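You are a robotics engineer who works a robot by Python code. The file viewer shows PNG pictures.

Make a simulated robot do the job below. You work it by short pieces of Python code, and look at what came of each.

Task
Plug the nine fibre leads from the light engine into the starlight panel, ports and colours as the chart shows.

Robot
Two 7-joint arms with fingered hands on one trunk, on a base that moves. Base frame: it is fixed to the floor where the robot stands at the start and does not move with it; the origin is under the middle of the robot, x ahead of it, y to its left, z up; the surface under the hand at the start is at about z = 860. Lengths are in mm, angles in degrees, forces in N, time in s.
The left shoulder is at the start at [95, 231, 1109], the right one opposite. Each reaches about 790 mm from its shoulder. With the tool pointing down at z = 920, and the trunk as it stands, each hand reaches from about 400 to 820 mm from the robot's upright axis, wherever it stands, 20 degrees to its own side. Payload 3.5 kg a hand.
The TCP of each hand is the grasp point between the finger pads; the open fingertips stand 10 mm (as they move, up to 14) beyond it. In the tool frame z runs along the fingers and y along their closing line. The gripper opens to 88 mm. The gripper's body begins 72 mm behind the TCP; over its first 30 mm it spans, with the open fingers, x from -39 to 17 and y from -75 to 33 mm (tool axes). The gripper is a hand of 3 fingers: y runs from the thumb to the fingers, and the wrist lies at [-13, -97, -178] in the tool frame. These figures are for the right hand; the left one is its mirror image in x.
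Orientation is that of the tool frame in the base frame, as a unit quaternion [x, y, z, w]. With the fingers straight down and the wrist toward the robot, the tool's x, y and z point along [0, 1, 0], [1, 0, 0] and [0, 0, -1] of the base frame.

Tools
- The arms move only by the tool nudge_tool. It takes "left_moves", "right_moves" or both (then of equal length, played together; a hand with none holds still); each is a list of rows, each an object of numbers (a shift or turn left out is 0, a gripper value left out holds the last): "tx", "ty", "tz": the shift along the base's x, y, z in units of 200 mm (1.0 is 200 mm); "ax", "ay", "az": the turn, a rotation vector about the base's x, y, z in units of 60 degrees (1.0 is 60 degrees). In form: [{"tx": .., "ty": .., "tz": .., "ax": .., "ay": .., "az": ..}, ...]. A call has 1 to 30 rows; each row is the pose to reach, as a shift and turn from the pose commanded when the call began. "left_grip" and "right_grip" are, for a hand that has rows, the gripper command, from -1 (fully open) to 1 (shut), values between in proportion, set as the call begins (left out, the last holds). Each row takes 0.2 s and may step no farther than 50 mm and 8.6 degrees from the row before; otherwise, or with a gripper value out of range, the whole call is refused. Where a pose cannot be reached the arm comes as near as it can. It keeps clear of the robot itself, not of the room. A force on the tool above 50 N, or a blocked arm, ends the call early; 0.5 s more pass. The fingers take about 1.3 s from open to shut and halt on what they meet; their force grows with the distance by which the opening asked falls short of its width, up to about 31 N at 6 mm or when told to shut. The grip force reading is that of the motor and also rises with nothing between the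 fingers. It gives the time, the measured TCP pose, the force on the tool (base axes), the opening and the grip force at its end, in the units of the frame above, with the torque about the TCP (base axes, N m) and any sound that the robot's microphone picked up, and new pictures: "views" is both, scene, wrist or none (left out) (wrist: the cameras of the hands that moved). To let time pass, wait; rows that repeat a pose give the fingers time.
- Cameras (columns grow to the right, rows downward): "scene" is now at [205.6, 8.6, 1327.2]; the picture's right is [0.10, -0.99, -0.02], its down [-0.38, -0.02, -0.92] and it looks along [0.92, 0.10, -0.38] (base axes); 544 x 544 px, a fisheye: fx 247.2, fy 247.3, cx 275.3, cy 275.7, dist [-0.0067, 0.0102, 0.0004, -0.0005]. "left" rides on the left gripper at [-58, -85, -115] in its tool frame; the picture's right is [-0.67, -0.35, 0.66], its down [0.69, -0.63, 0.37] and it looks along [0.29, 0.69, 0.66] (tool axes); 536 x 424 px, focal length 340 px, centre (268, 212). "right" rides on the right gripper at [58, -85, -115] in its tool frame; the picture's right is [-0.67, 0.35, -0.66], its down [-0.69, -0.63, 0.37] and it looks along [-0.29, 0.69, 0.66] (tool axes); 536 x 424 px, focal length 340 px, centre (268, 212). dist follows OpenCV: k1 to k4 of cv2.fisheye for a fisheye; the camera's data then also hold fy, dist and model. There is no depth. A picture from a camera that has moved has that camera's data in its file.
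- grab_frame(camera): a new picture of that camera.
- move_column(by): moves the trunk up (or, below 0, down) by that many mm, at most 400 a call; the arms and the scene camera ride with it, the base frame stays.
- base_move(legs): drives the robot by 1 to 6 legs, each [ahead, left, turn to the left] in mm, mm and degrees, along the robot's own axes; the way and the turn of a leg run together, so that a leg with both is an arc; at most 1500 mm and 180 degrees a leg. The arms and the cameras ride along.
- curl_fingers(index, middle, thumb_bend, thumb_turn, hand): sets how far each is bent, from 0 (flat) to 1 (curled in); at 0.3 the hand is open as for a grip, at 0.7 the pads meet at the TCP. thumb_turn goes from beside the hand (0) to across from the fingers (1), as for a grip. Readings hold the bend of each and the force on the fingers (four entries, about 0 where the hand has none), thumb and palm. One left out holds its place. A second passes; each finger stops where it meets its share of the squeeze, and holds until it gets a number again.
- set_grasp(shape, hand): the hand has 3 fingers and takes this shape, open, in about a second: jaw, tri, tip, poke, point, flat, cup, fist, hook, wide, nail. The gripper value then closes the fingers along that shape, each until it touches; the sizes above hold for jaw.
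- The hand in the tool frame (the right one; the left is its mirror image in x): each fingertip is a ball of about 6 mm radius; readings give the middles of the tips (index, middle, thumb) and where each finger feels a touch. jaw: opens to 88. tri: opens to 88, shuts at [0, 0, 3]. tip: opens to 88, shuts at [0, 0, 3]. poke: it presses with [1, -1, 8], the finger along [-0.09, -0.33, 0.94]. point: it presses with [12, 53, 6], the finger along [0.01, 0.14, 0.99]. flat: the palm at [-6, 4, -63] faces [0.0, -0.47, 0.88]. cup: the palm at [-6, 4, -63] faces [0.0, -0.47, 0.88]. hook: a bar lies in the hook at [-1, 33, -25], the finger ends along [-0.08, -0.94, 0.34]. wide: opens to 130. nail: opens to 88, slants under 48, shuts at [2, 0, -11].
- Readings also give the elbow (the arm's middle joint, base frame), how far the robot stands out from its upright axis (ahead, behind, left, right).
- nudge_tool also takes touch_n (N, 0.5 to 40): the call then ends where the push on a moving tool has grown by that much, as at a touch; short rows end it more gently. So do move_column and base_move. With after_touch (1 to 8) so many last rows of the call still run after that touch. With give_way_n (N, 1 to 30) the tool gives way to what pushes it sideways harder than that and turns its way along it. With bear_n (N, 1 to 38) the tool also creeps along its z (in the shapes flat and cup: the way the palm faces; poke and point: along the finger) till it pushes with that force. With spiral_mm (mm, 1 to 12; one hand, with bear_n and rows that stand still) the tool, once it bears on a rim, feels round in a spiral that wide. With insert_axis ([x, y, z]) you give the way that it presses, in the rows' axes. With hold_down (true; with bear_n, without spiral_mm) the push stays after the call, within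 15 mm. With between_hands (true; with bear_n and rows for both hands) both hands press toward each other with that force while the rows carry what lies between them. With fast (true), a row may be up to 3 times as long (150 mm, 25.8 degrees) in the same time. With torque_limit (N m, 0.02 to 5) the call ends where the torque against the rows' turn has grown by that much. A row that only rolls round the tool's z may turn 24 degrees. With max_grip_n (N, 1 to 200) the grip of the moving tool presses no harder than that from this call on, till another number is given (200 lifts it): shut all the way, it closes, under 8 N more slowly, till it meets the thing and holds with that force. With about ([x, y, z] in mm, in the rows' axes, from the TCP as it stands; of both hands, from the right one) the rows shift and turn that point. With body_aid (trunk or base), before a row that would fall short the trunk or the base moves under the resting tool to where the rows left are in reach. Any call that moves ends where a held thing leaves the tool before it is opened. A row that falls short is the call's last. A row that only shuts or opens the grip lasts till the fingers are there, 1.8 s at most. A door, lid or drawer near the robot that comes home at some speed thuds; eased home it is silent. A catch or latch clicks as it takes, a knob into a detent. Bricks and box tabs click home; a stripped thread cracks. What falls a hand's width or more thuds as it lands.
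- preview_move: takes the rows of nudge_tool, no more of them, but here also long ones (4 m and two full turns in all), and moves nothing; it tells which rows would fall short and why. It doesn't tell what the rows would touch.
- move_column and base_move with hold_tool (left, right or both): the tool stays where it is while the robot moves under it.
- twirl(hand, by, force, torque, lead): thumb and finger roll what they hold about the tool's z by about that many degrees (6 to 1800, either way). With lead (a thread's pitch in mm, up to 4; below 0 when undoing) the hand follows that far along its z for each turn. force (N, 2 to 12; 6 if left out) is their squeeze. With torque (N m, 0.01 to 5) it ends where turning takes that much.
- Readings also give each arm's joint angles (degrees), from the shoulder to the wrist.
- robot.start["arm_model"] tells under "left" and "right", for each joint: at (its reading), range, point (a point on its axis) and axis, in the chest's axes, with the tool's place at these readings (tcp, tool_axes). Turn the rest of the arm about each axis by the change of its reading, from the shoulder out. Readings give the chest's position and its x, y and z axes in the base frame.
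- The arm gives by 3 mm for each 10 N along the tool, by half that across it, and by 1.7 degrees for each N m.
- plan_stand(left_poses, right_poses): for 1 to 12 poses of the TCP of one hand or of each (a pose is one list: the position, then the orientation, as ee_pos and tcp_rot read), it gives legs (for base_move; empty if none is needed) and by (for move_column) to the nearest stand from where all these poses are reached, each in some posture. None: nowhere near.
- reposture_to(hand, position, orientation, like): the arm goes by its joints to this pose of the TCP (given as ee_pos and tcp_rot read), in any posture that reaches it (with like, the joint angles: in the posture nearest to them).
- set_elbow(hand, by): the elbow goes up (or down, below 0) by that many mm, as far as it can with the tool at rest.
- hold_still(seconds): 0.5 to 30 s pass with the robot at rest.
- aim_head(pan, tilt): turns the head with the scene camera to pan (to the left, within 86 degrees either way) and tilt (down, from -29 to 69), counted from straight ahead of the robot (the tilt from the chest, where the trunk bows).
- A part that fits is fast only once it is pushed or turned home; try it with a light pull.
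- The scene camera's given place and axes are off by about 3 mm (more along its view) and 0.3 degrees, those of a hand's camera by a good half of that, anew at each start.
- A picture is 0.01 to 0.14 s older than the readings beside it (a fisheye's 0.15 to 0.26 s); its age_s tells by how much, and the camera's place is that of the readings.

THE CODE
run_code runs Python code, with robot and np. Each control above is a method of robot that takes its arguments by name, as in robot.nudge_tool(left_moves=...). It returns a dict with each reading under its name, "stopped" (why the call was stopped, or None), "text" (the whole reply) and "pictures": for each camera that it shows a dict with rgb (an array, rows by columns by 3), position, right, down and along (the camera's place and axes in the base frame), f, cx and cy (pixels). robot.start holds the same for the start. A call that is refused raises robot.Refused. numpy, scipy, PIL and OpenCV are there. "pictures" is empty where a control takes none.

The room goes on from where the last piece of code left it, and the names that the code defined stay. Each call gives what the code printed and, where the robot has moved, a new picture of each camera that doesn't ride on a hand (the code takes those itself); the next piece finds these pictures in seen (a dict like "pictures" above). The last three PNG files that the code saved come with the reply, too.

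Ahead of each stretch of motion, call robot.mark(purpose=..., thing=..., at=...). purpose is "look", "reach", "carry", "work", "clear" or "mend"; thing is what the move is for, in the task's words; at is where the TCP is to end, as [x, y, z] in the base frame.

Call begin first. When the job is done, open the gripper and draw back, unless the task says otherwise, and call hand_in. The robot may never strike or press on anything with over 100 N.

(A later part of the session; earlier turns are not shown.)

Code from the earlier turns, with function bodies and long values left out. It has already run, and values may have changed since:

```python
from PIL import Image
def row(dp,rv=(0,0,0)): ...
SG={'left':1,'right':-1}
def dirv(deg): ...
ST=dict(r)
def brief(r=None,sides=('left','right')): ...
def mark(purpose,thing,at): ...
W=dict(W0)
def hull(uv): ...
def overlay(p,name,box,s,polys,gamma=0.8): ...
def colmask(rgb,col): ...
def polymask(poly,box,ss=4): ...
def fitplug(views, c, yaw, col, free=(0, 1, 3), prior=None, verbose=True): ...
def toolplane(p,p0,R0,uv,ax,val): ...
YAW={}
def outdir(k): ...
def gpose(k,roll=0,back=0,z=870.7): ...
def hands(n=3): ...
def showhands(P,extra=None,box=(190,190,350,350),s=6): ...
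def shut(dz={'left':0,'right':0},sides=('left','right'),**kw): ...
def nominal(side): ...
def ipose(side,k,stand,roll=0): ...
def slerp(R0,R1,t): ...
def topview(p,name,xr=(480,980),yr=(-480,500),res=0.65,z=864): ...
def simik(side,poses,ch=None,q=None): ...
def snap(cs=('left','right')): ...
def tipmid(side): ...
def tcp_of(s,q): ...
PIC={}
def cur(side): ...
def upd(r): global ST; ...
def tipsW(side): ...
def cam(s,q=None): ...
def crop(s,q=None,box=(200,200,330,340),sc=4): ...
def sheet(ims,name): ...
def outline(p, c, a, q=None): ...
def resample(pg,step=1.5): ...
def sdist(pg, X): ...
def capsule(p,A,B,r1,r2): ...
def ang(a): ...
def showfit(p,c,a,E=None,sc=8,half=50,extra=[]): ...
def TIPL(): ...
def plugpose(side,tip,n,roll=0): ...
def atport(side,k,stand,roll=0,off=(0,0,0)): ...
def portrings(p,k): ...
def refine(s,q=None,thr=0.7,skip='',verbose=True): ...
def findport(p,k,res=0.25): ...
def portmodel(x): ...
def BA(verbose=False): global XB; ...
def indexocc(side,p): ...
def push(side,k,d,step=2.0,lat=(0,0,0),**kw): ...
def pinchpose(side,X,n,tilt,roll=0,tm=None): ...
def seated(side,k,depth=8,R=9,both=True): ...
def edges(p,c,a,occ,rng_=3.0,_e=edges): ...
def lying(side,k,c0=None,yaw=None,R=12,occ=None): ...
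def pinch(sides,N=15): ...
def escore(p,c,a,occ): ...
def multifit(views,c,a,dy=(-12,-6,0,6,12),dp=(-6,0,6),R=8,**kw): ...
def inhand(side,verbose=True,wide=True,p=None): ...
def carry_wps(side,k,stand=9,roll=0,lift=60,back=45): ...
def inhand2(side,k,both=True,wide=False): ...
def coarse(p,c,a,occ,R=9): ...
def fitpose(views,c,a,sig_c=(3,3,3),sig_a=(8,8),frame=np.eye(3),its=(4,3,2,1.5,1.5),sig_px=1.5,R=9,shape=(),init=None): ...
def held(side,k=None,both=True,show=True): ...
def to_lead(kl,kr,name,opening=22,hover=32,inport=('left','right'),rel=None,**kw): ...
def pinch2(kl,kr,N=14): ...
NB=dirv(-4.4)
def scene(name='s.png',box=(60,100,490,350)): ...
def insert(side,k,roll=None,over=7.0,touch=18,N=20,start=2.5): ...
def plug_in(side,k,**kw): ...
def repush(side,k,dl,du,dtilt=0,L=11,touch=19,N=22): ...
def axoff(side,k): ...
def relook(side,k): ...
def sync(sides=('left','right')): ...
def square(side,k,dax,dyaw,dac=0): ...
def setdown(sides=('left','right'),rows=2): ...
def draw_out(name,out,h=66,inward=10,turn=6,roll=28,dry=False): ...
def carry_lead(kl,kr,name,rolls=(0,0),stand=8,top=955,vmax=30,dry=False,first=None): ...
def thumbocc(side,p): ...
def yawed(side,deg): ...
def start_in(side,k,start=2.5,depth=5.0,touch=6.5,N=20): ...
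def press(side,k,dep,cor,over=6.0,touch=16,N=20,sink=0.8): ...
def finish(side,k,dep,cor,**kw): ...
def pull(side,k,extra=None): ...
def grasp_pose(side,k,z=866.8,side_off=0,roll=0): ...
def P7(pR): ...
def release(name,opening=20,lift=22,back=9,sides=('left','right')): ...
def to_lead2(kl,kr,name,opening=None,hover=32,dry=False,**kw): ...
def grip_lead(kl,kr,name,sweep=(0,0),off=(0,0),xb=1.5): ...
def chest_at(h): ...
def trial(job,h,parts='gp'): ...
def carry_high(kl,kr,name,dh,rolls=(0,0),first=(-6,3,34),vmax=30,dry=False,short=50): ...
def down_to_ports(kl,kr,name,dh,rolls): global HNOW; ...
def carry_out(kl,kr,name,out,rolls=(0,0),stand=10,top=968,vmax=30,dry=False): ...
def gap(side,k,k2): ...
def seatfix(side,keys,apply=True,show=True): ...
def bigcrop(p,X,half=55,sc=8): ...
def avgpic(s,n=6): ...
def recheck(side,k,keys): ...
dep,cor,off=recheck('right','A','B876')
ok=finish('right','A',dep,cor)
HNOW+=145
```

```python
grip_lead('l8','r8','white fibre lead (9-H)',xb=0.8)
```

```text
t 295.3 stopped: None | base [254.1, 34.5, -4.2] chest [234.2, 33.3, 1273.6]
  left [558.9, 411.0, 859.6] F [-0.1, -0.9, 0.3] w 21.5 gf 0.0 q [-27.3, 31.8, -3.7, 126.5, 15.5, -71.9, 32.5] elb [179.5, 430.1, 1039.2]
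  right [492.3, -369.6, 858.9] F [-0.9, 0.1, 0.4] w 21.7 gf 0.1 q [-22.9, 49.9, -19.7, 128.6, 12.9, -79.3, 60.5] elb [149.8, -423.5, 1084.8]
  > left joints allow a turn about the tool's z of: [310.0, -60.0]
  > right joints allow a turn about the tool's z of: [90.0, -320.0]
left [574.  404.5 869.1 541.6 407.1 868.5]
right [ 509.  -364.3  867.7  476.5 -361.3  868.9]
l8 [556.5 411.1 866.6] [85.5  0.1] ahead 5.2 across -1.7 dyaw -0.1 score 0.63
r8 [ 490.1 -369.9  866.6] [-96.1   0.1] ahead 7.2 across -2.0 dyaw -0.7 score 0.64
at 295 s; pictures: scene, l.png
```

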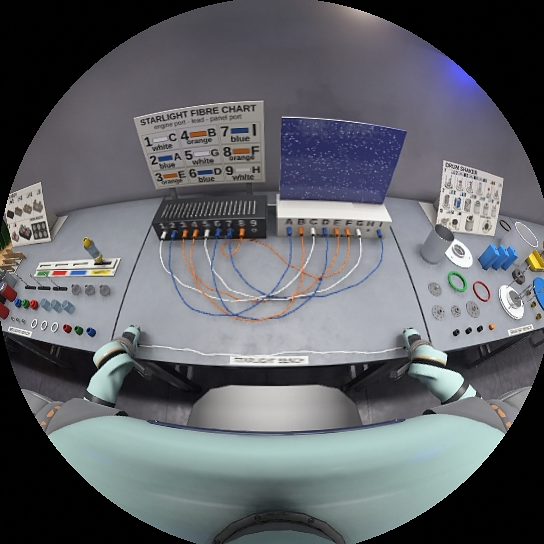

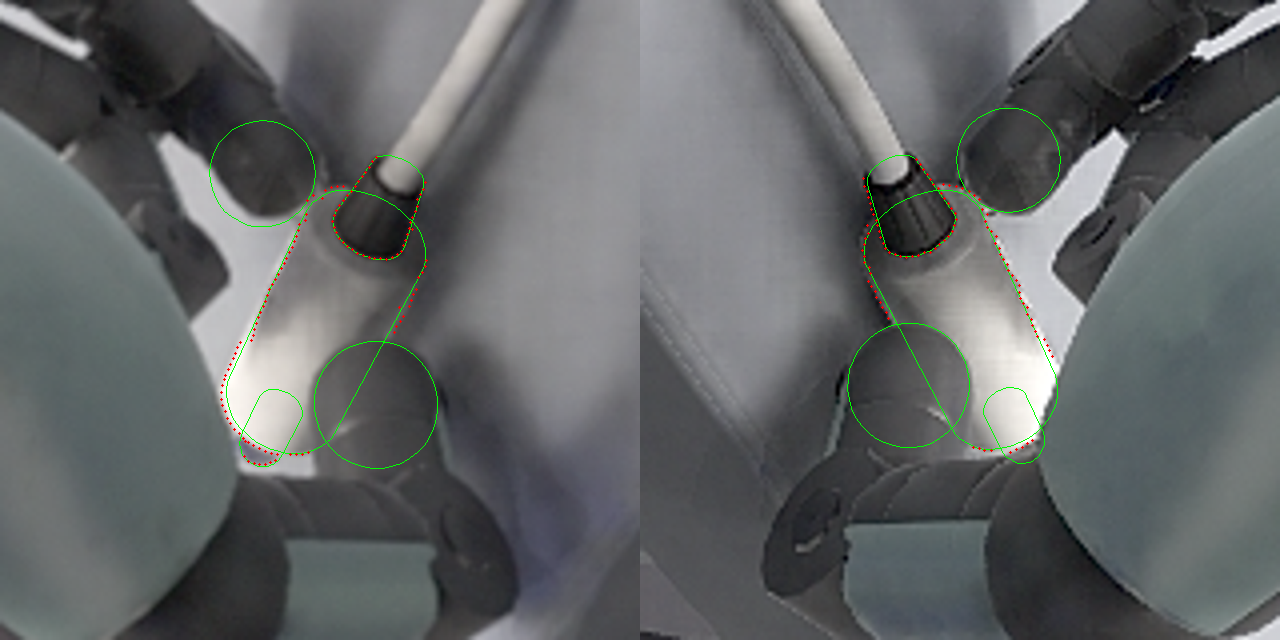

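```python
a={}
for s,k,dx,dy in (('left','l8',0.3,-1.0),('right','r8',2.2,-1.0)):
    d=dirv(YAW[k])*dx+dy*cur(s)[1][:,1]*[1,1,0]+[0,0,-0.7]; a[s+'_moves']=[row(d),row(d)]
upd(robot.nudge_tool(**a,bear_n=3,insert_axis=[0,0,-1])); brief()
for s in SG: print(s,tipsW(s)[[0,2]].ravel())
if all(tipsW(s)[[0,2],2].mean()<868.3 for s in SG):
    pinch2('l8','r8',N=14)
    carry_high('9','H','white fibre lead (9-H)',160,rolls=(-12,-11),first=(6,3,40),short=62,dry=True)
```

```text
t 296.3 stopped: None | base [254.1, 34.5, -4.2] chest [233.9, 33.6, 1273.8]
  left [557.3, 411.1, 856.9] F [0.6, 0.3, 3.3] w 22.0 gf 0.0 q [-27.5, 31.7, -3.8, 126.3, 15.0, -71.2, 32.5] elb [179.0, 429.5, 1042.3]
  right [492.1, -371.7, 857.5] F [-0.1, 1.2, 3.7] w 20.9 gf 0.0 q [-23.2, 50.1, -19.6, 128.5, 12.7, -78.7, 60.5] elb [151.4, -424.0, 1089.0]
  > left_touch: [[-5.2, 13.6, -5.3], -, -]
  > right_touch: [[4.7, 12.9, -4.7], -, [7.0, -13.1, -6.1]]
  > left joints allow a turn about the tool's z of: [310.0, -60.0]
  > right joints allow a turn about the tool's z of: [90.0, -330.0]
left [573.7 404.4 866.2 540.1 406.5 866.5]
right [ 508.7 -366.2  867.2  476.2 -363.3  868.4]
t 297.4 stopped: None | base [254.1, 34.5, -4.2] chest [234.4, 33.0, 1273.7]
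  left [557.2, 410.9, 856.6] F [-0.3, -0.5, -0.2] w 11.9 gf 7.5 q [-27.5, 31.7, -3.8, 126.3, 15.1, -71.3, 32.4] elb [179.0, 429.5, 1042.3]
  right [491.1, -372.7, 856.9] F [-0.8, -1.0, -0.6] w 12.1 gf 6.1 q [-23.2, 50.1, -19.5, 128.5, 12.8, -78.7, 60.5] elb [151.4, -424.0, 1089.0]
  > left_mean force: [0.85, 0.22, 2.91]
  > left_touch: [[-2.1, 5.3, -9.9], -, [-2.9, -7.8, -11.8]]
  > right_mean force: [0.39, -0.19, 2.36]
  > right_touch: [[1.7, 6.4, -10.5], -, [1.9, -8.3, -12.0]]
  > left joints allow a turn about the tool's z of: [310.0, -60.0]
  > right joints allow a turn about the tool's z of: [90.0, -330.0]
left [565.6 403.2 866.  544.8 404.6 867.3] [[-3.2, 9.2, -11.5], [8.2, -2.8, -41.8], [-2.8, -11.7, -12.7]]
left in hand: yaw -1.2 (tips -0.4) tilt 23.9 ahead 5.9 below -0.1 rms 0.40 score [64.]
right [ 501.3 -365.8  867.   479.7 -363.9  868.6] [[2.4, 10.0, -11.9], [-8.0, -2.8, -43.0], [1.6, -11.7, -13.3]]
right in hand: yaw -0.7 (tips 0.3) tilt 23.6 ahead 3.5 below -0.0 rms 0.46 score [67.]
   left [563. 408. 897.] [-26.  36.  -1. 132.  24. -78.  31.] err 0 elbow [ 186.  450. 1050.] wrist [ 459.  359. 1064.]
   left [ 672.  229. 1042.] [  21.   47.  -18.  134.   75. -108.   19.] err 0 elbow [ 428.  465. 1085.] wrist [ 575.  257. 1218.]
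   left [ 837.   67. 1075.] [ 60.  25. -31.  78.  88. -97. -27.] err 0 elbow [ 579.  311. 1160.] wrist [ 780.  131. 1259.]
   right [ 497. -370.  897.] [-22.  56. -17. 135.  21. -82.  58.] err 0 elbow [ 156. -444. 1108.] wrist [ 402. -303. 1064.]
   right [ 628. -352. 1042.] [ 12.  88. -21. 126.  79. -55.  -1.] err 0 elbow [ 283. -510. 1261.] wrist [ 527. -365. 1217.]
   right [ 816. -345. 1074.] [ 56.  56. -35.  68. 116. -88. -59.] err 0 elbow [ 467. -427. 1214.] wrist [ 750. -402. 1257.]
23 rows; PREVIEW: every row is in reach
left fingertips at the last pose, as now bent (base frame): [[829.0, 58.0, 1083.0], [826.0, 63.0, 1117.0], [831.0, 78.0, 1089.0]]
right fingertips at the last pose, as now bent (base frame): [[811.0, -332.0, 1081.0], [807.0, -339.0, 1117.0], [809.0, -353.0, 1088.0]]
at 298 s; pictures: scene, l.png, r.png
```

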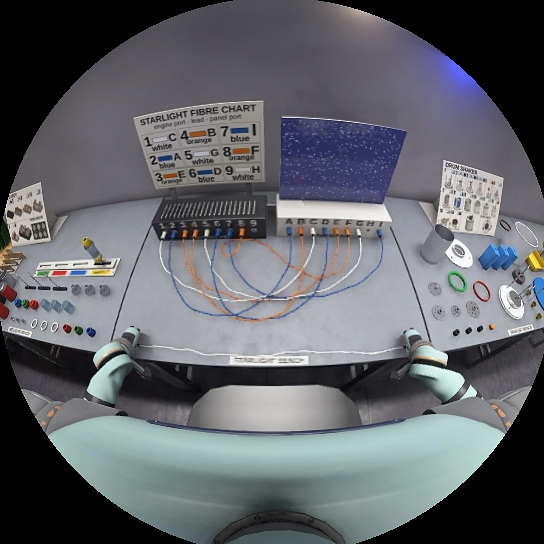

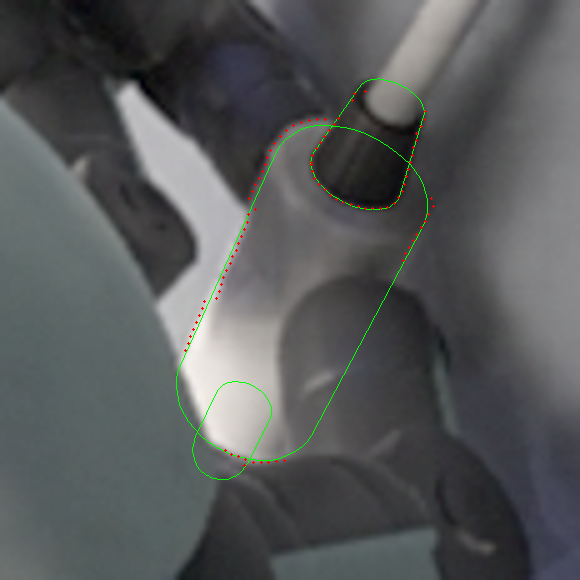

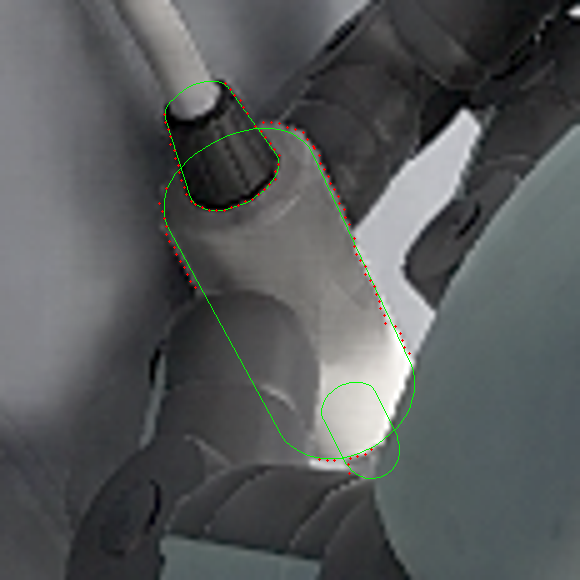

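```python
carry_high('9','H','white fibre lead (9-H)',155,rolls=(-12,-11),first=(6,3,40),short=58)
for s in SG: held(s,show=False)
q=scene(box=(60,150,490,400))
for dh in (150,165):
    ch=chest_at(HNOW-dh); print(HNOW-dh)
    for s,k,r_ in (('left','9',-12),('right','H',-11)): simik(s,[atport(s,k,-14,r_)],ch=ch)
```

```text
t 303.4 stopped: None | base [254.1, 34.5, -4.2] chest [238.0, 31.2, 1276.3]
  left [842.3, 67.2, 1070.2] F [-0.7, 0.2, -0.4] w 8.4 gf 6.3 q [58.6, 23.9, -28.2, 78.1, 86.8, -99.2, -27.0] elb [576.2, 306.5, 1151.0]
  right [821.4, -345.7, 1070.3] F [-0.1, -0.3, -0.6] w 8.7 gf 7.0 q [54.9, 56.3, -34.2, 68.9, 115.9, -87.7, -58.5] elb [468.6, -427.4, 1215.3]
  > left_touch: [[-2.4, 6.0, -10.5], -, [-2.4, -7.8, -11.0]]
  > right_touch: [[3.4, 4.3, -10.7], -, [1.7, -7.4, -11.7]]
  > left joints allow a turn about the tool's z of: [70.0, -130.0]
  > right joints allow a turn about the tool's z of: [230.0, -180.0]
left in hand: yaw -2.3 (tips -0.8) tilt 20.4 ahead 4.8 below -0.0 rms 0.42 score [71.]
right in hand: yaw 1.6 (tips 1.0) tilt 18.0 ahead 3.3 below -0.5 rms 0.38 score [80.]
25
   left [920.  48. 896.] [ 75.  21. -28.  56.  89. -95. -40.] err 0 elbow [ 641.  260. 1022.] wrist [ 879.  112. 1084.]
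   right [ 899. -347.  895.] [ 72.  47. -32.  44. 114. -96. -64.] err 0 elbow [ 565. -375. 1059.] wrist [ 850. -405. 1083.]
10
   left [920.  48. 896.] [ 77.  22. -28.  59.  90. -98. -37.] err 0 elbow [ 648.  265. 1009.] wrist [ 879.  112. 1084.]
   right [ 899. -347.  895.] [ 73.  49. -32.  48. 115. -98. -61.] err 0 elbow [ 565. -384. 1047.] wrist [ 850. -405. 1083.]
at 303 s; pictures: scene, s.png
```

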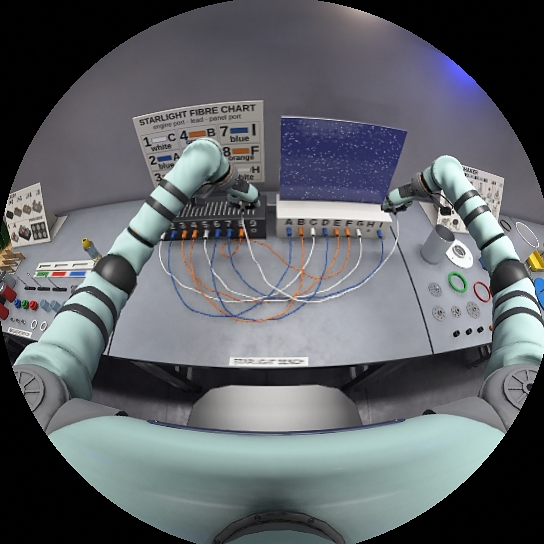

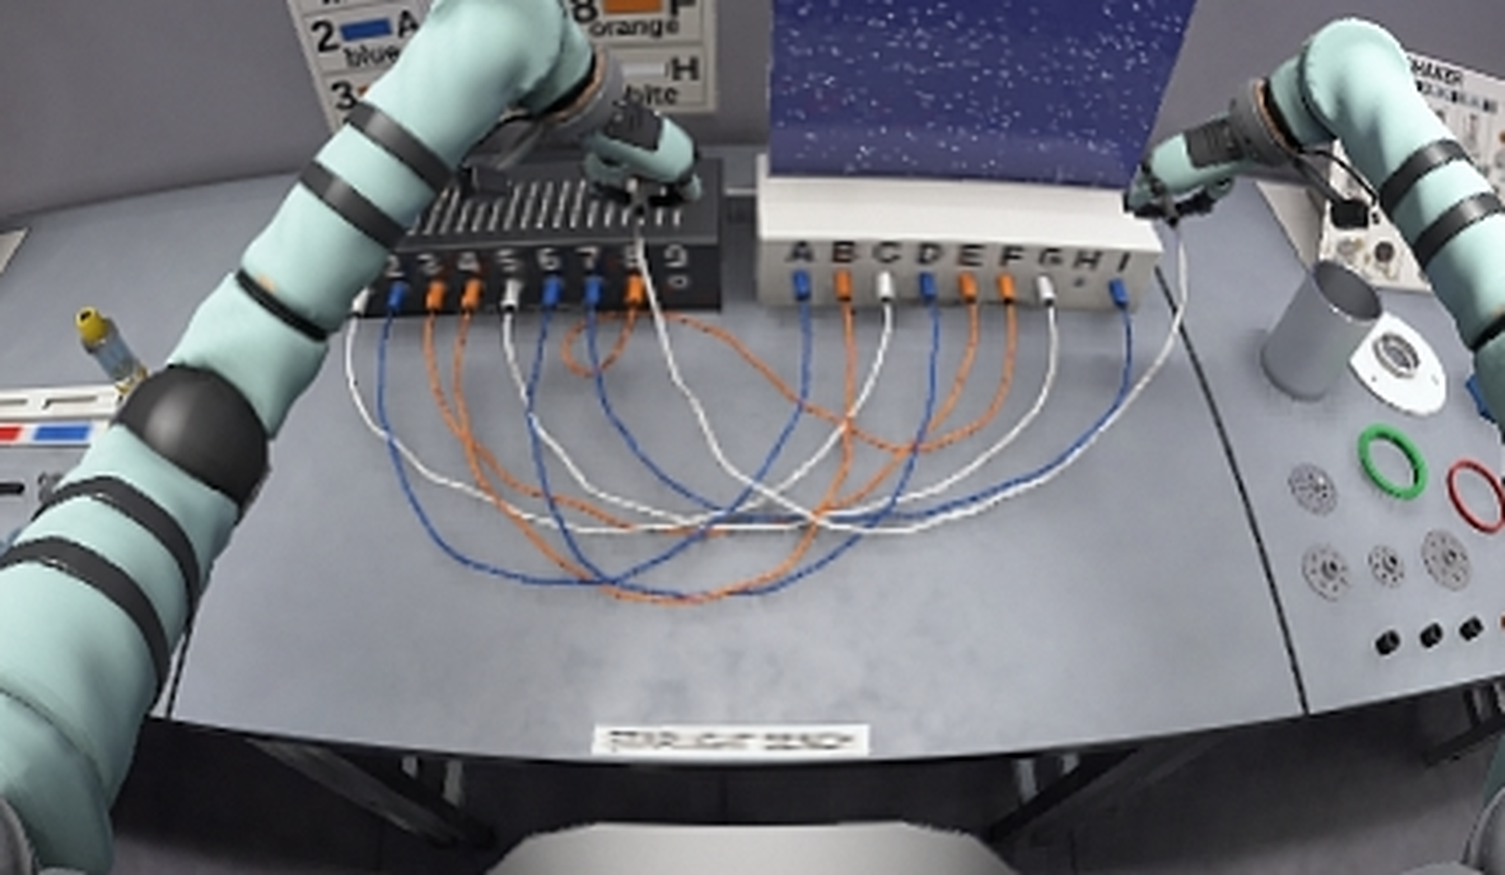

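```python
down_to_ports('9','H','white fibre lead (9-H)',150,(-12,-11))
Image.fromarray(np.hstack([PIC['left']['rgb'],PIC['right']['rgb']])).resize((1608,636)).save('t.png')
```

```text
t 305.8 stopped: None | base [254.1, 34.5, -4.2] chest [281.0, 30.0, 1119.4]
  left [840.9, 68.0, 922.8] F [0.4, 0.1, -0.5] w 8.2 gf 6.0 q [69.7, 40.3, -42.7, 93.0, 94.8, -89.5, -16.3] elb [625.1, 359.7, 1031.0]
  right [820.1, -344.5, 922.5] F [0.2, 1.0, 0.7] w 8.8 gf 6.5 q [53.6, 64.4, -26.5, 83.8, 116.7, -89.0, -50.8] elb [479.0, -460.8, 1048.6]
  > left_touch: [[-1.9, 6.0, -10.5], -, [-2.4, -8.4, -11.3]]
  > right_touch: [[1.9, 5.5, -11.0], -, [1.7, -8.0, -11.2]]
left in hand: yaw 1.1 (tips 4.3) tilt 18.9 ahead 4.4 below -0.5 rms 0.46 score [81.]
right in hand: yaw 1.5 (tips 1.2) tilt 18.8 ahead 3.2 below -0.6 rms 0.32 score [78.]
t 307.2 stopped: None | base [254.1, 34.5, -4.2] chest [281.6, 29.1, 1119.2]
  left [898.5, 48.4, 892.0] F [0.3, 0.1, -0.7] w 8.2 gf 6.2 q [75.0, 29.8, -43.0, 67.6, 95.8, -87.1, -30.1] elb [642.1, 300.0, 1032.9]
  right [878.6, -346.9, 893.1] F [0.5, 0.9, 0.1] w 8.8 gf 6.0 q [65.0, 52.4, -31.3, 58.9, 115.1, -94.1, -58.8] elb [534.2, -407.9, 1046.5]
  > left_touch: [[-3.2, 6.2, -9.6], -, [-2.2, -8.5, -11.2]]
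  > right_touch: [[3.3, 6.1, -10.5], -, [1.6, -7.9, -12.1]]
  > left joints allow a turn about the tool's z of: [40.0, -180.0]
  > right joints allow a turn about the tool's z of: [220.0, -40.0]
left in hand: yaw 0.1 (tips 0.9) tilt 17.0 ahead 4.2 below -0.3 rms 0.44 score [74.] | tip-port (ax,left,up) [-7.5 -0.7 -2.1] ang [0.4 2.2] ports /
right in hand: yaw 2.8 (tips 1.8) tilt 19.6 ahead 3.0 below -0.1 rms 0.31 score [70.] | tip-port (ax,left,up) [-8.   0.  -1.8] ang [ 1.1 -0.7] ports /
at 307 s; pictures: scene, l.png, r.png, t.png
```

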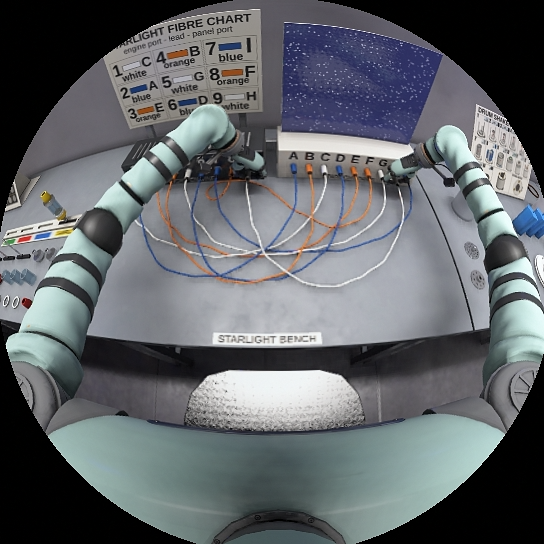

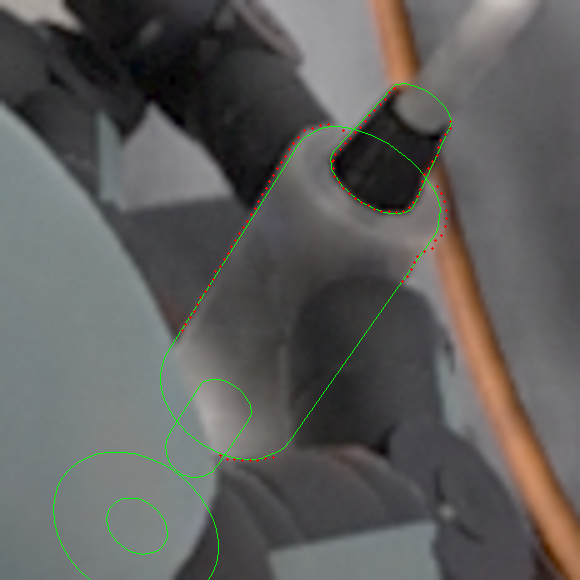

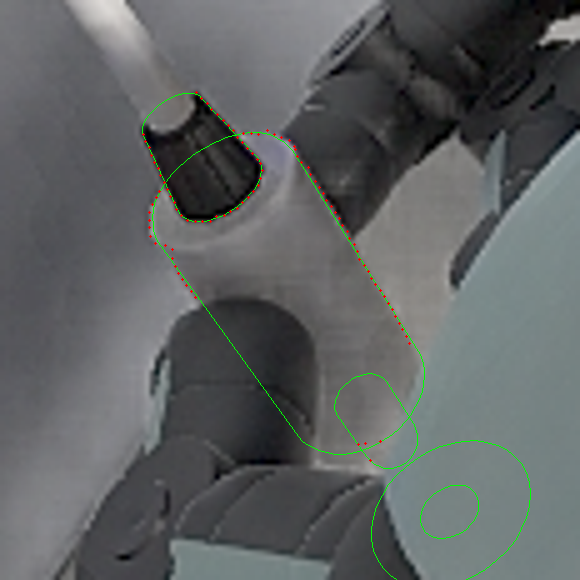

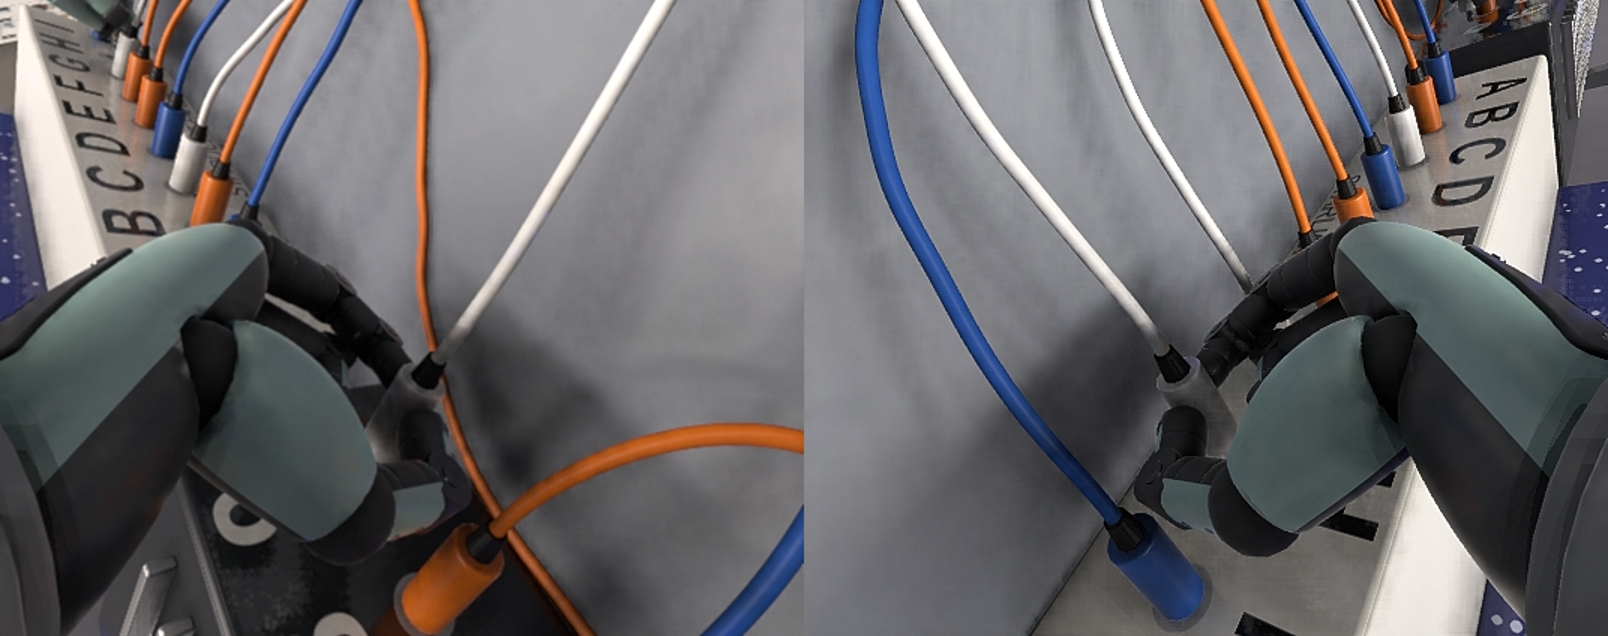

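```python
seatfix('left','8BDE',show=False); held('left','9',both=False,show=False)
dep,cor=start_in('left','9')
dep,cor,off=recheck('left','9','8BDE')
```

```text
left camera shift [ 0.6 -0.4  0.9] turn [0.03, -0.0, 0.05] rms 0.40
left in hand: yaw 0.3 (tips 1.1) tilt 17.1 ahead 4.1 below -0.4 rms 0.45 score [74.] | tip-port (ax,left,up) [-6.9 -1.1 -1.2] ang [0.1 2.1] ports /
t 309.4 stopped: stopped in row 6 (left hand): the force on the tool changed by as much as was asked; the commanded pose now lies on the row's line, as far along as the tool got | base [254.1, 34.5, -4.2] chest [281.1, 29.2, 1119.2]
  left [909.8, 48.0, 894.9] F [-2.1, -0.1, 0.1] w 7.4 gf 20.1 q [77.4, 27.8, -42.3, 60.7, 98.2, -88.3, -33.3] elb [646.8, 289.9, 1044.9]
  > left_touch: [[-2.6, 5.9, -9.0], -, [-3.1, -6.3, -10.5]]
  > right_touch: [[2.5, 5.6, -11.0], -, [1.7, -7.6, -12.1]]
  > left joints allow a turn about the tool's z of: [30.0, -180.0]
  > stopped in row 6 (left hand): the force on the tool changed by as much as was asked; the commanded pose now lies on the row's line, as far along as the tool got
left in hand: yaw 0.1 (tips 0.4) tilt 18.5 ahead 3.6 below -0.6 rms 0.43 score [60.] | tip-port (ax,left,up) [-4.7 -0.7  0.5] ang [ 0.7 -1.1] ports /
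   depth 3.1 angle error [ 0.7 -1.1] lever 23.4 pinch off axis [-0.4  0.4] -> corr [ 0.3 -0.4]
left camera shift [-0.2  0.1  0.5] turn [0.07, 0.03, 0.1] rms 0.41
left in hand: yaw 0.4 (tips 0.4) tilt 19.0 ahead 3.4 below -0.6 rms 0.44 score [60.] | tip-port (ax,left,up) [-5.1 -0.6  0.9] ang [ 0.5 -1.6] ports /
   depth 2.8 tip off [-0.5  0.7] angle error [ 0.5 -1.6] pinch off axis [-0.4  0.9] -> corr [ 0.2 -0.7]
at 309 s; pictures: scene, l.png
```

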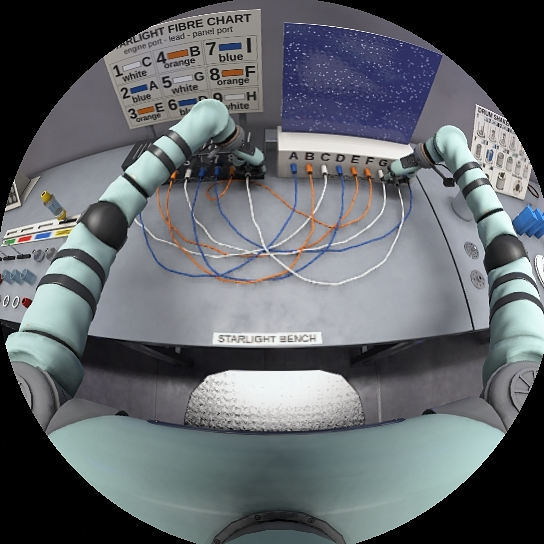

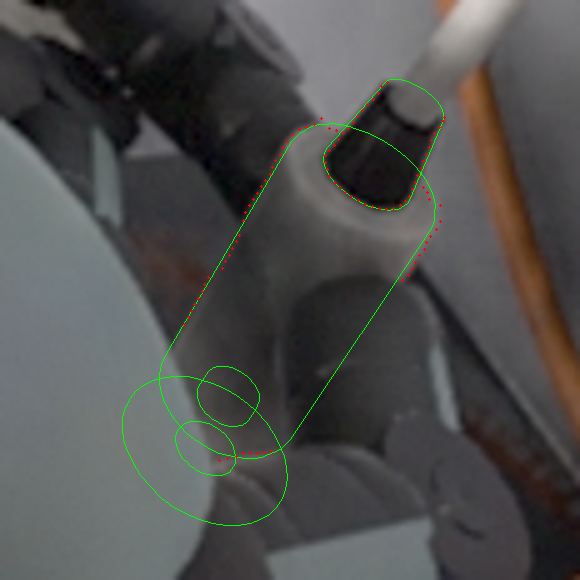

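```python
ok=finish('left','9',dep,cor); print(ok)
```

```text
t 311.3 stopped: None | base [254.0, 34.5, -4.2] chest [278.7, 30.6, 1119.4]
  left [916.7, 47.4, 893.8] F [-15.9, 2.4, -1.2] w 8.5 gf 20.2 q [78.6, 26.1, -41.9, 55.9, 98.1, -87.6, -36.5] elb [646.0, 274.9, 1045.0]
  > left_touch: [[-2.1, 5.2, -9.1], -, [-3.5, -8.9, -11.5]]
  > right_touch: [[3.6, 5.3, -10.6], -, [1.8, -7.7, -12.4]]
  > left joints allow a turn about the tool's z of: [20.0, -170.0]
  > heard: snap
pull left 9 5.5 N moved -4.0 
9 front face - port (ax,left,up) [-1.  -0.4  0.4] ang [-2.4  1.6] rms 0.42 n 99
   pinch off axis [-18.9   1.2  -0.5]
True
at 312 s; pictures: scene, l.png
```

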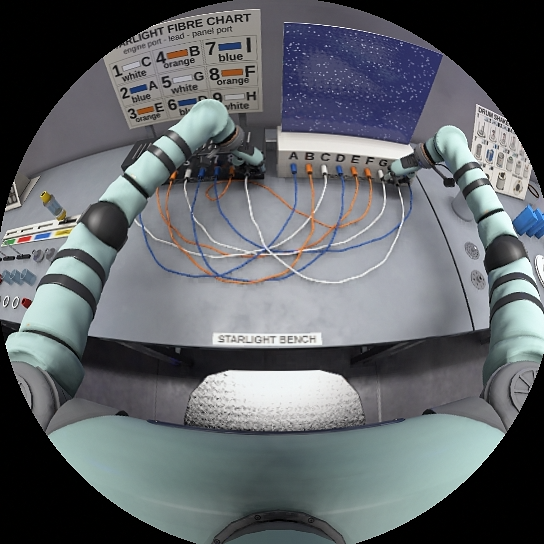

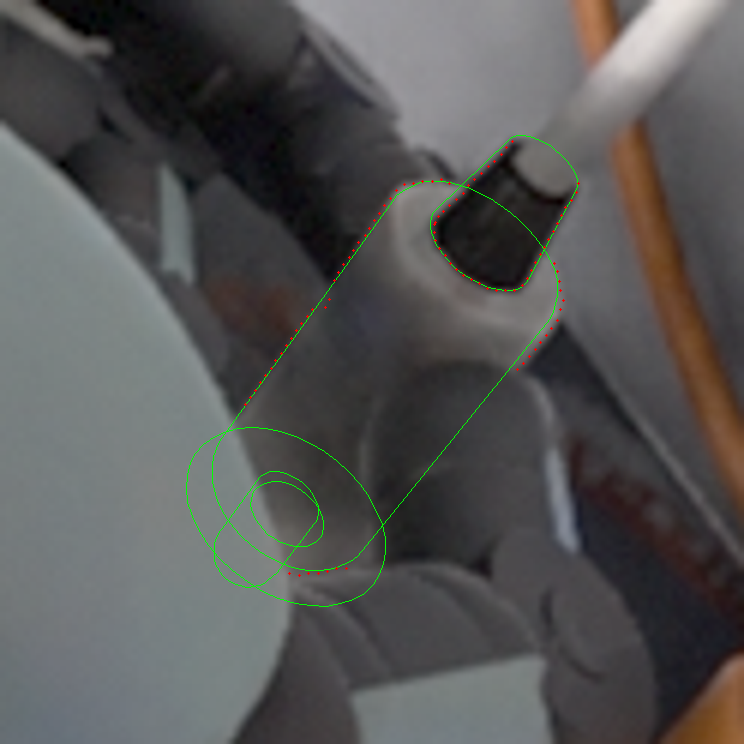

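```python
seatfix('right','IDBA',show=False); held('right','H',both=False,show=False)
dep,cor=start_in('right','H')
dep,cor,off=recheck('right','H','IDBA')
```

```text
right camera shift [-1.2 -0.3  0.2] turn [0.04, 0.0, 0.01] rms 0.45
right in hand: yaw 3.6 (tips 2.6) tilt 19.9 ahead 2.7 below -0.7 rms 0.30 score [69.] | tip-port (ax,left,up) [-7.6 -0.4 -3.6] ang [ 1.9 -1.2] ports /
t 314.3 stopped: stopped in row 6 (right hand): the force on the tool changed by as much as was asked; the commanded pose now lies on the row's line, as far along as the tool got | base [254.1, 34.5, -4.2] chest [282.3, 27.9, 1119.5]
  right [889.7, -346.2, 896.7] F [-0.1, -1.6, 0.7] w 7.2 gf 20.2 q [66.1, 51.4, -31.3, 57.2, 112.9, -92.3, -58.7] elb [542.3, -401.2, 1050.0]
  > left_touch: [[-1.7, 6.5, -9.5], -, [-0.1, -8.1, -12.3]]
  > right_touch: [[2.7, 4.7, -8.9], -, [2.8, -7.8, -10.6]]
  > right joints allow a turn about the tool's z of: [220.0, -30.0]
  > stopped in row 6 (right hand): the force on the tool changed by as much as was asked; the commanded pose now lies on the row's line, as far along as the tool got
right in hand: yaw 5.4 (tips 5.5) tilt 23.7 ahead 2.3 below -0.8 rms 0.32 score [67.] | tip-port (ax,left,up) [-5.6  0.6  0.5] ang [ 1.  -4.1] ports /
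   depth 2.3 angle error [ 1.  -4.1] lever 23.0 pinch off axis [-0.2  1. ] -> corr [ 0.4 -1.7]
right camera shift [-1.1 -0.9 -0.2] turn [0.02, -0.02, -0.0] rms 0.47
right in hand: yaw 5.3 (tips 5.0) tilt 23.9 ahead 2.3 below -0.8 rms 0.32 score [67.] | tip-port (ax,left,up) [-6.6 -0.4  0.3] ang [ 0.9 -4.3] ports /
   depth 1.2 tip off [-0.3 -0.3] angle error [ 0.9 -4.3] pinch off axis [-1.2  0.8] -> corr [ 0.4 -1.8]
at 314 s; pictures: scene, r.png
```

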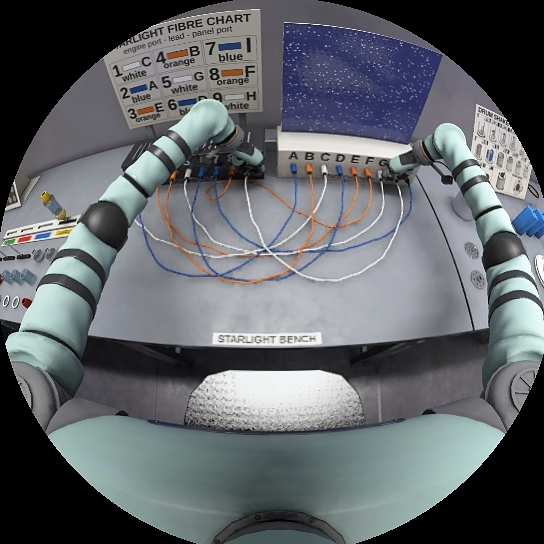

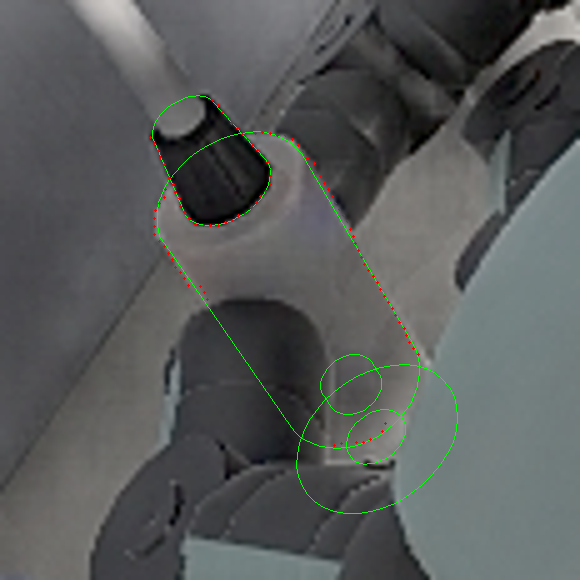

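```python
ok=finish('right','H',dep+0.4,cor); print(ok)
```

```text
t 316.5 stopped: stopped in row 9 (right hand): the force on the tool changed by as much as was asked; the commanded pose now lies on the row's line, as far along as the tool got | base [254.2, 34.5, -4.2] chest [280.9, 28.2, 1119.4]
  right [896.0, -346.7, 895.3] F [-6.9, -3.4, 1.4] w 7.1 gf 19.8 q [67.8, 49.7, -31.0, 52.7, 113.0, -92.8, -61.3] elb [549.0, -392.5, 1051.7]
  > left_touch: [[-1.2, 5.2, -9.1], -, [-1.9, -8.3, -12.2]]
  > right_touch: [[2.3, 5.0, -9.0], -, [2.0, -8.2, -11.5]]
  > right joints allow a turn about the tool's z of: [220.0, -30.0]
  > heard: snap
  > stopped in row 9 (right hand): the force on the tool changed by as much as was asked; the commanded pose now lies on the row's line, as far along as the tool got
pull right H 5.9 N moved -3.8 
H front face - port (ax,left,up) [-0.6  0.7  0.5] ang [-5.1 -4.6] rms 0.52 n 92
   pinch off axis [-19.4  -0.1  -0.8]
True
at 318 s; pictures: scene, r.png
```

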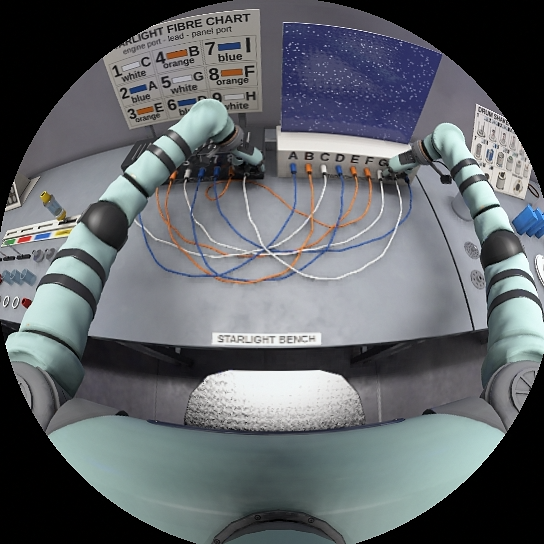

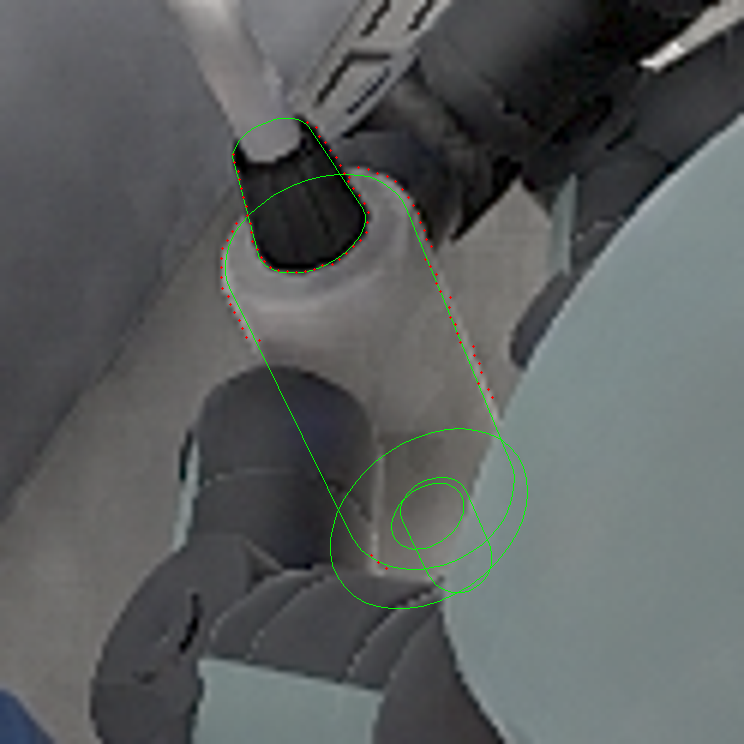

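```python
brief(); print(ST['right_fingertips'],ST['right_finger forces'],ST['right_mean force'],ST['right_torque'])
seatfix('right','IDBA',show=False); seated('right','H',9,both=False); print(axoff('right','H'))
pr_=avgpic('right'); pl_=avgpic('left')
sheet([bigcrop(pr_,W['H']-NB*14,half=75,sc=5),bigcrop(pl_,W['F']-NB*14,half=62,sc=6)],'t.png')
```

```text
t 318.0 stopped: None | base [254.1, 34.5, -4.2] chest [283.2, 27.5, 1119.6]
  left [913.1, 49.0, 894.6] F [0.1, -1.3, -0.4] w 7.5 gf 17.4 q [77.6, 27.6, -42.0, 59.5, 98.2, -88.3, -34.4] elb [645.0, 283.9, 1045.2]
  right [893.0, -346.8, 894.1] F [2.1, -4.2, -0.7] w 5.4 gf 19.4 q [66.7, 50.5, -31.0, 55.3, 112.8, -92.4, -60.0] elb [543.7, -398.5, 1047.0]
  > left_mean force: [-1.19, -1.83, -0.48]
  > left_touch: [[-2.0, 5.1, -9.2], -, [-2.3, -8.4, -10.4]]
  > right_mean force: [5.54, -5.33, 2.73]
  > right_touch: [[2.4, 5.3, -10.4], -, [-0.6, -6.9, -12.8]]
  > right joints allow a turn about the tool's z of: [220.0, -30.0]
[[3.0, 6.2, -11.6], [-6.9, -2.1, -50.5], [0.9, -9.4, -11.9]] [15.0, 0.1, 0.0, 0.1, 16.6, 0.0] [5.54, -5.33, 2.73] [0.09, 0.0, -0.01]
right camera shift [-0.5 -0.4  0.1] turn [0.02, -0.01, -0.01] rms 0.47
H front face - port (ax,left,up) [-0.8  0.7  0.5] ang [-4.6 -4.3] rms 0.52 n 91
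[-19.9  -0.6  -0.7]
at 318 s; pictures: r.png, t.png
```

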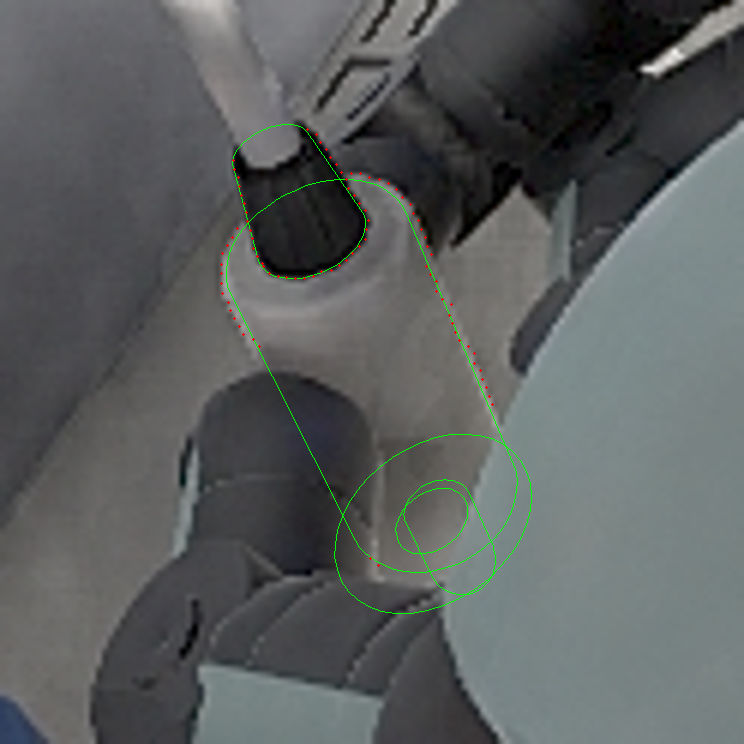

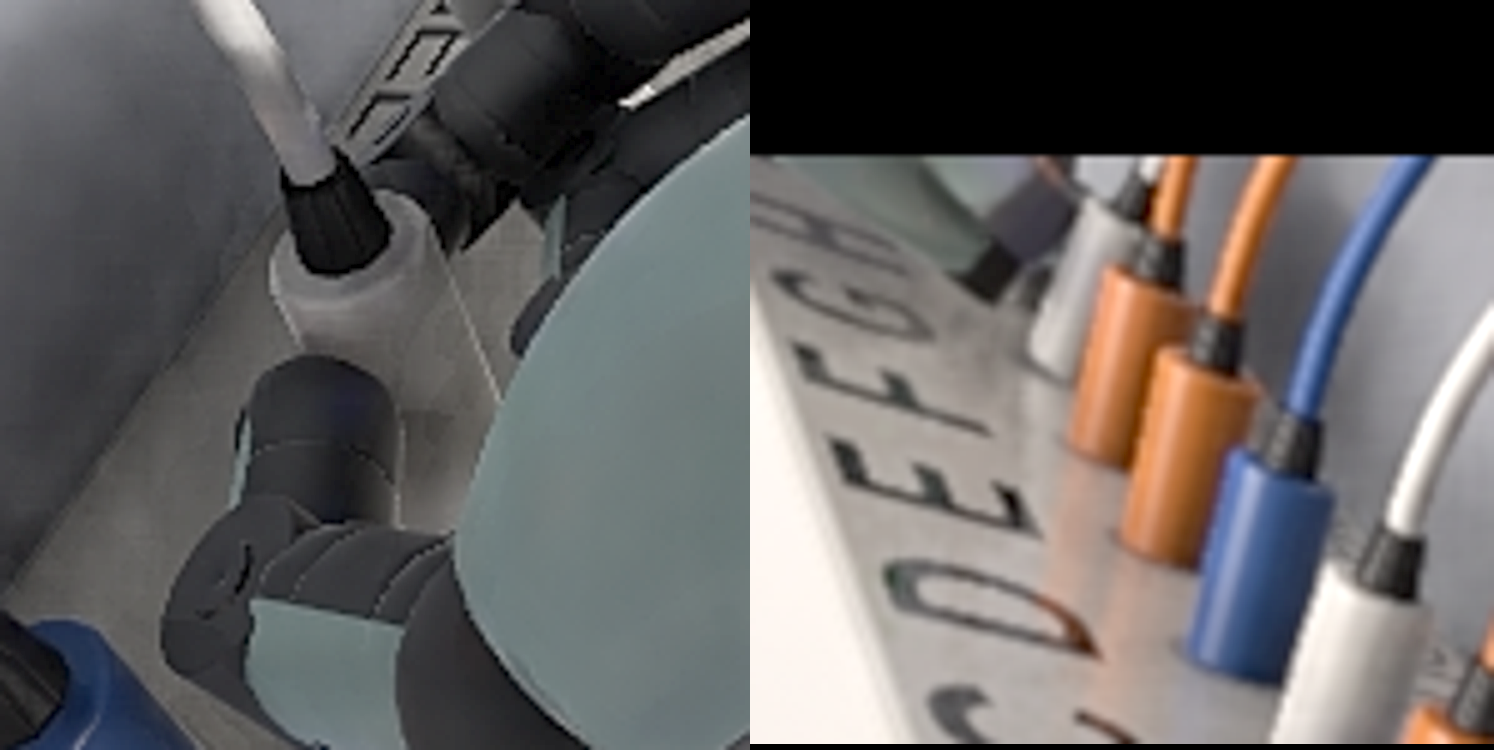

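```python
release('white fibre lead (9-H)',opening={'left':16.5,'right':16.5},lift=34,back=16)
print(ST['left_finger forces'],ST['right_finger forces'],ST.get('heard'))
seatfix('right','IDBA',show=False); seatfix('left','8BDE',show=False)
pr_=avgpic('right'); pl_=avgpic('left')
Image.fromarray(np.hstack([pl_['rgb'],pr_['rgb']])).resize((1608,636)).save('u.png')
sheet([bigcrop(pl_,W['9']-NB*14,half=62,sc=6),bigcrop(pr_,W['H']-NB*14,half=62,sc=6)],'t.png')
```

```text
t 321.1 stopped: None | base [254.1, 34.6, -4.2] chest [282.3, 29.2, 1120.3]
  left [896.3, 44.4, 924.8] F [-0.4, 0.4, 0.3] w 17.4 gf 0.1 q [78.8, 30.0, -42.3, 66.7, 100.5, -92.1, -26.8] elb [648.9, 296.9, 1054.4]
  right [876.4, -337.6, 927.0] F [0.2, 0.1, -0.1] w 20.0 gf 0.1 q [66.0, 54.9, -31.0, 65.0, 114.9, -94.7, -51.6] elb [531.6, -416.1, 1056.4]
  > left joints allow a turn about the tool's z of: [40.0, -180.0]
  > right joints allow a turn about the tool's z of: [220.0, -60.0]
[0.0, 0.1, 0.0, 0.0, 0.1, 0.0] [0.0, 0.0, 0.0, 0.2, 0.0, 0.1] None
right camera shift [-1.   0.4 -0.1] turn [0.06, -0.01, -0.0] rms 0.40
left camera shift [-0.  -0.1  0.4] turn [0.03, -0.01, 0.01] rms 0.37
at 321 s; pictures: scene, u.png, t.png
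```

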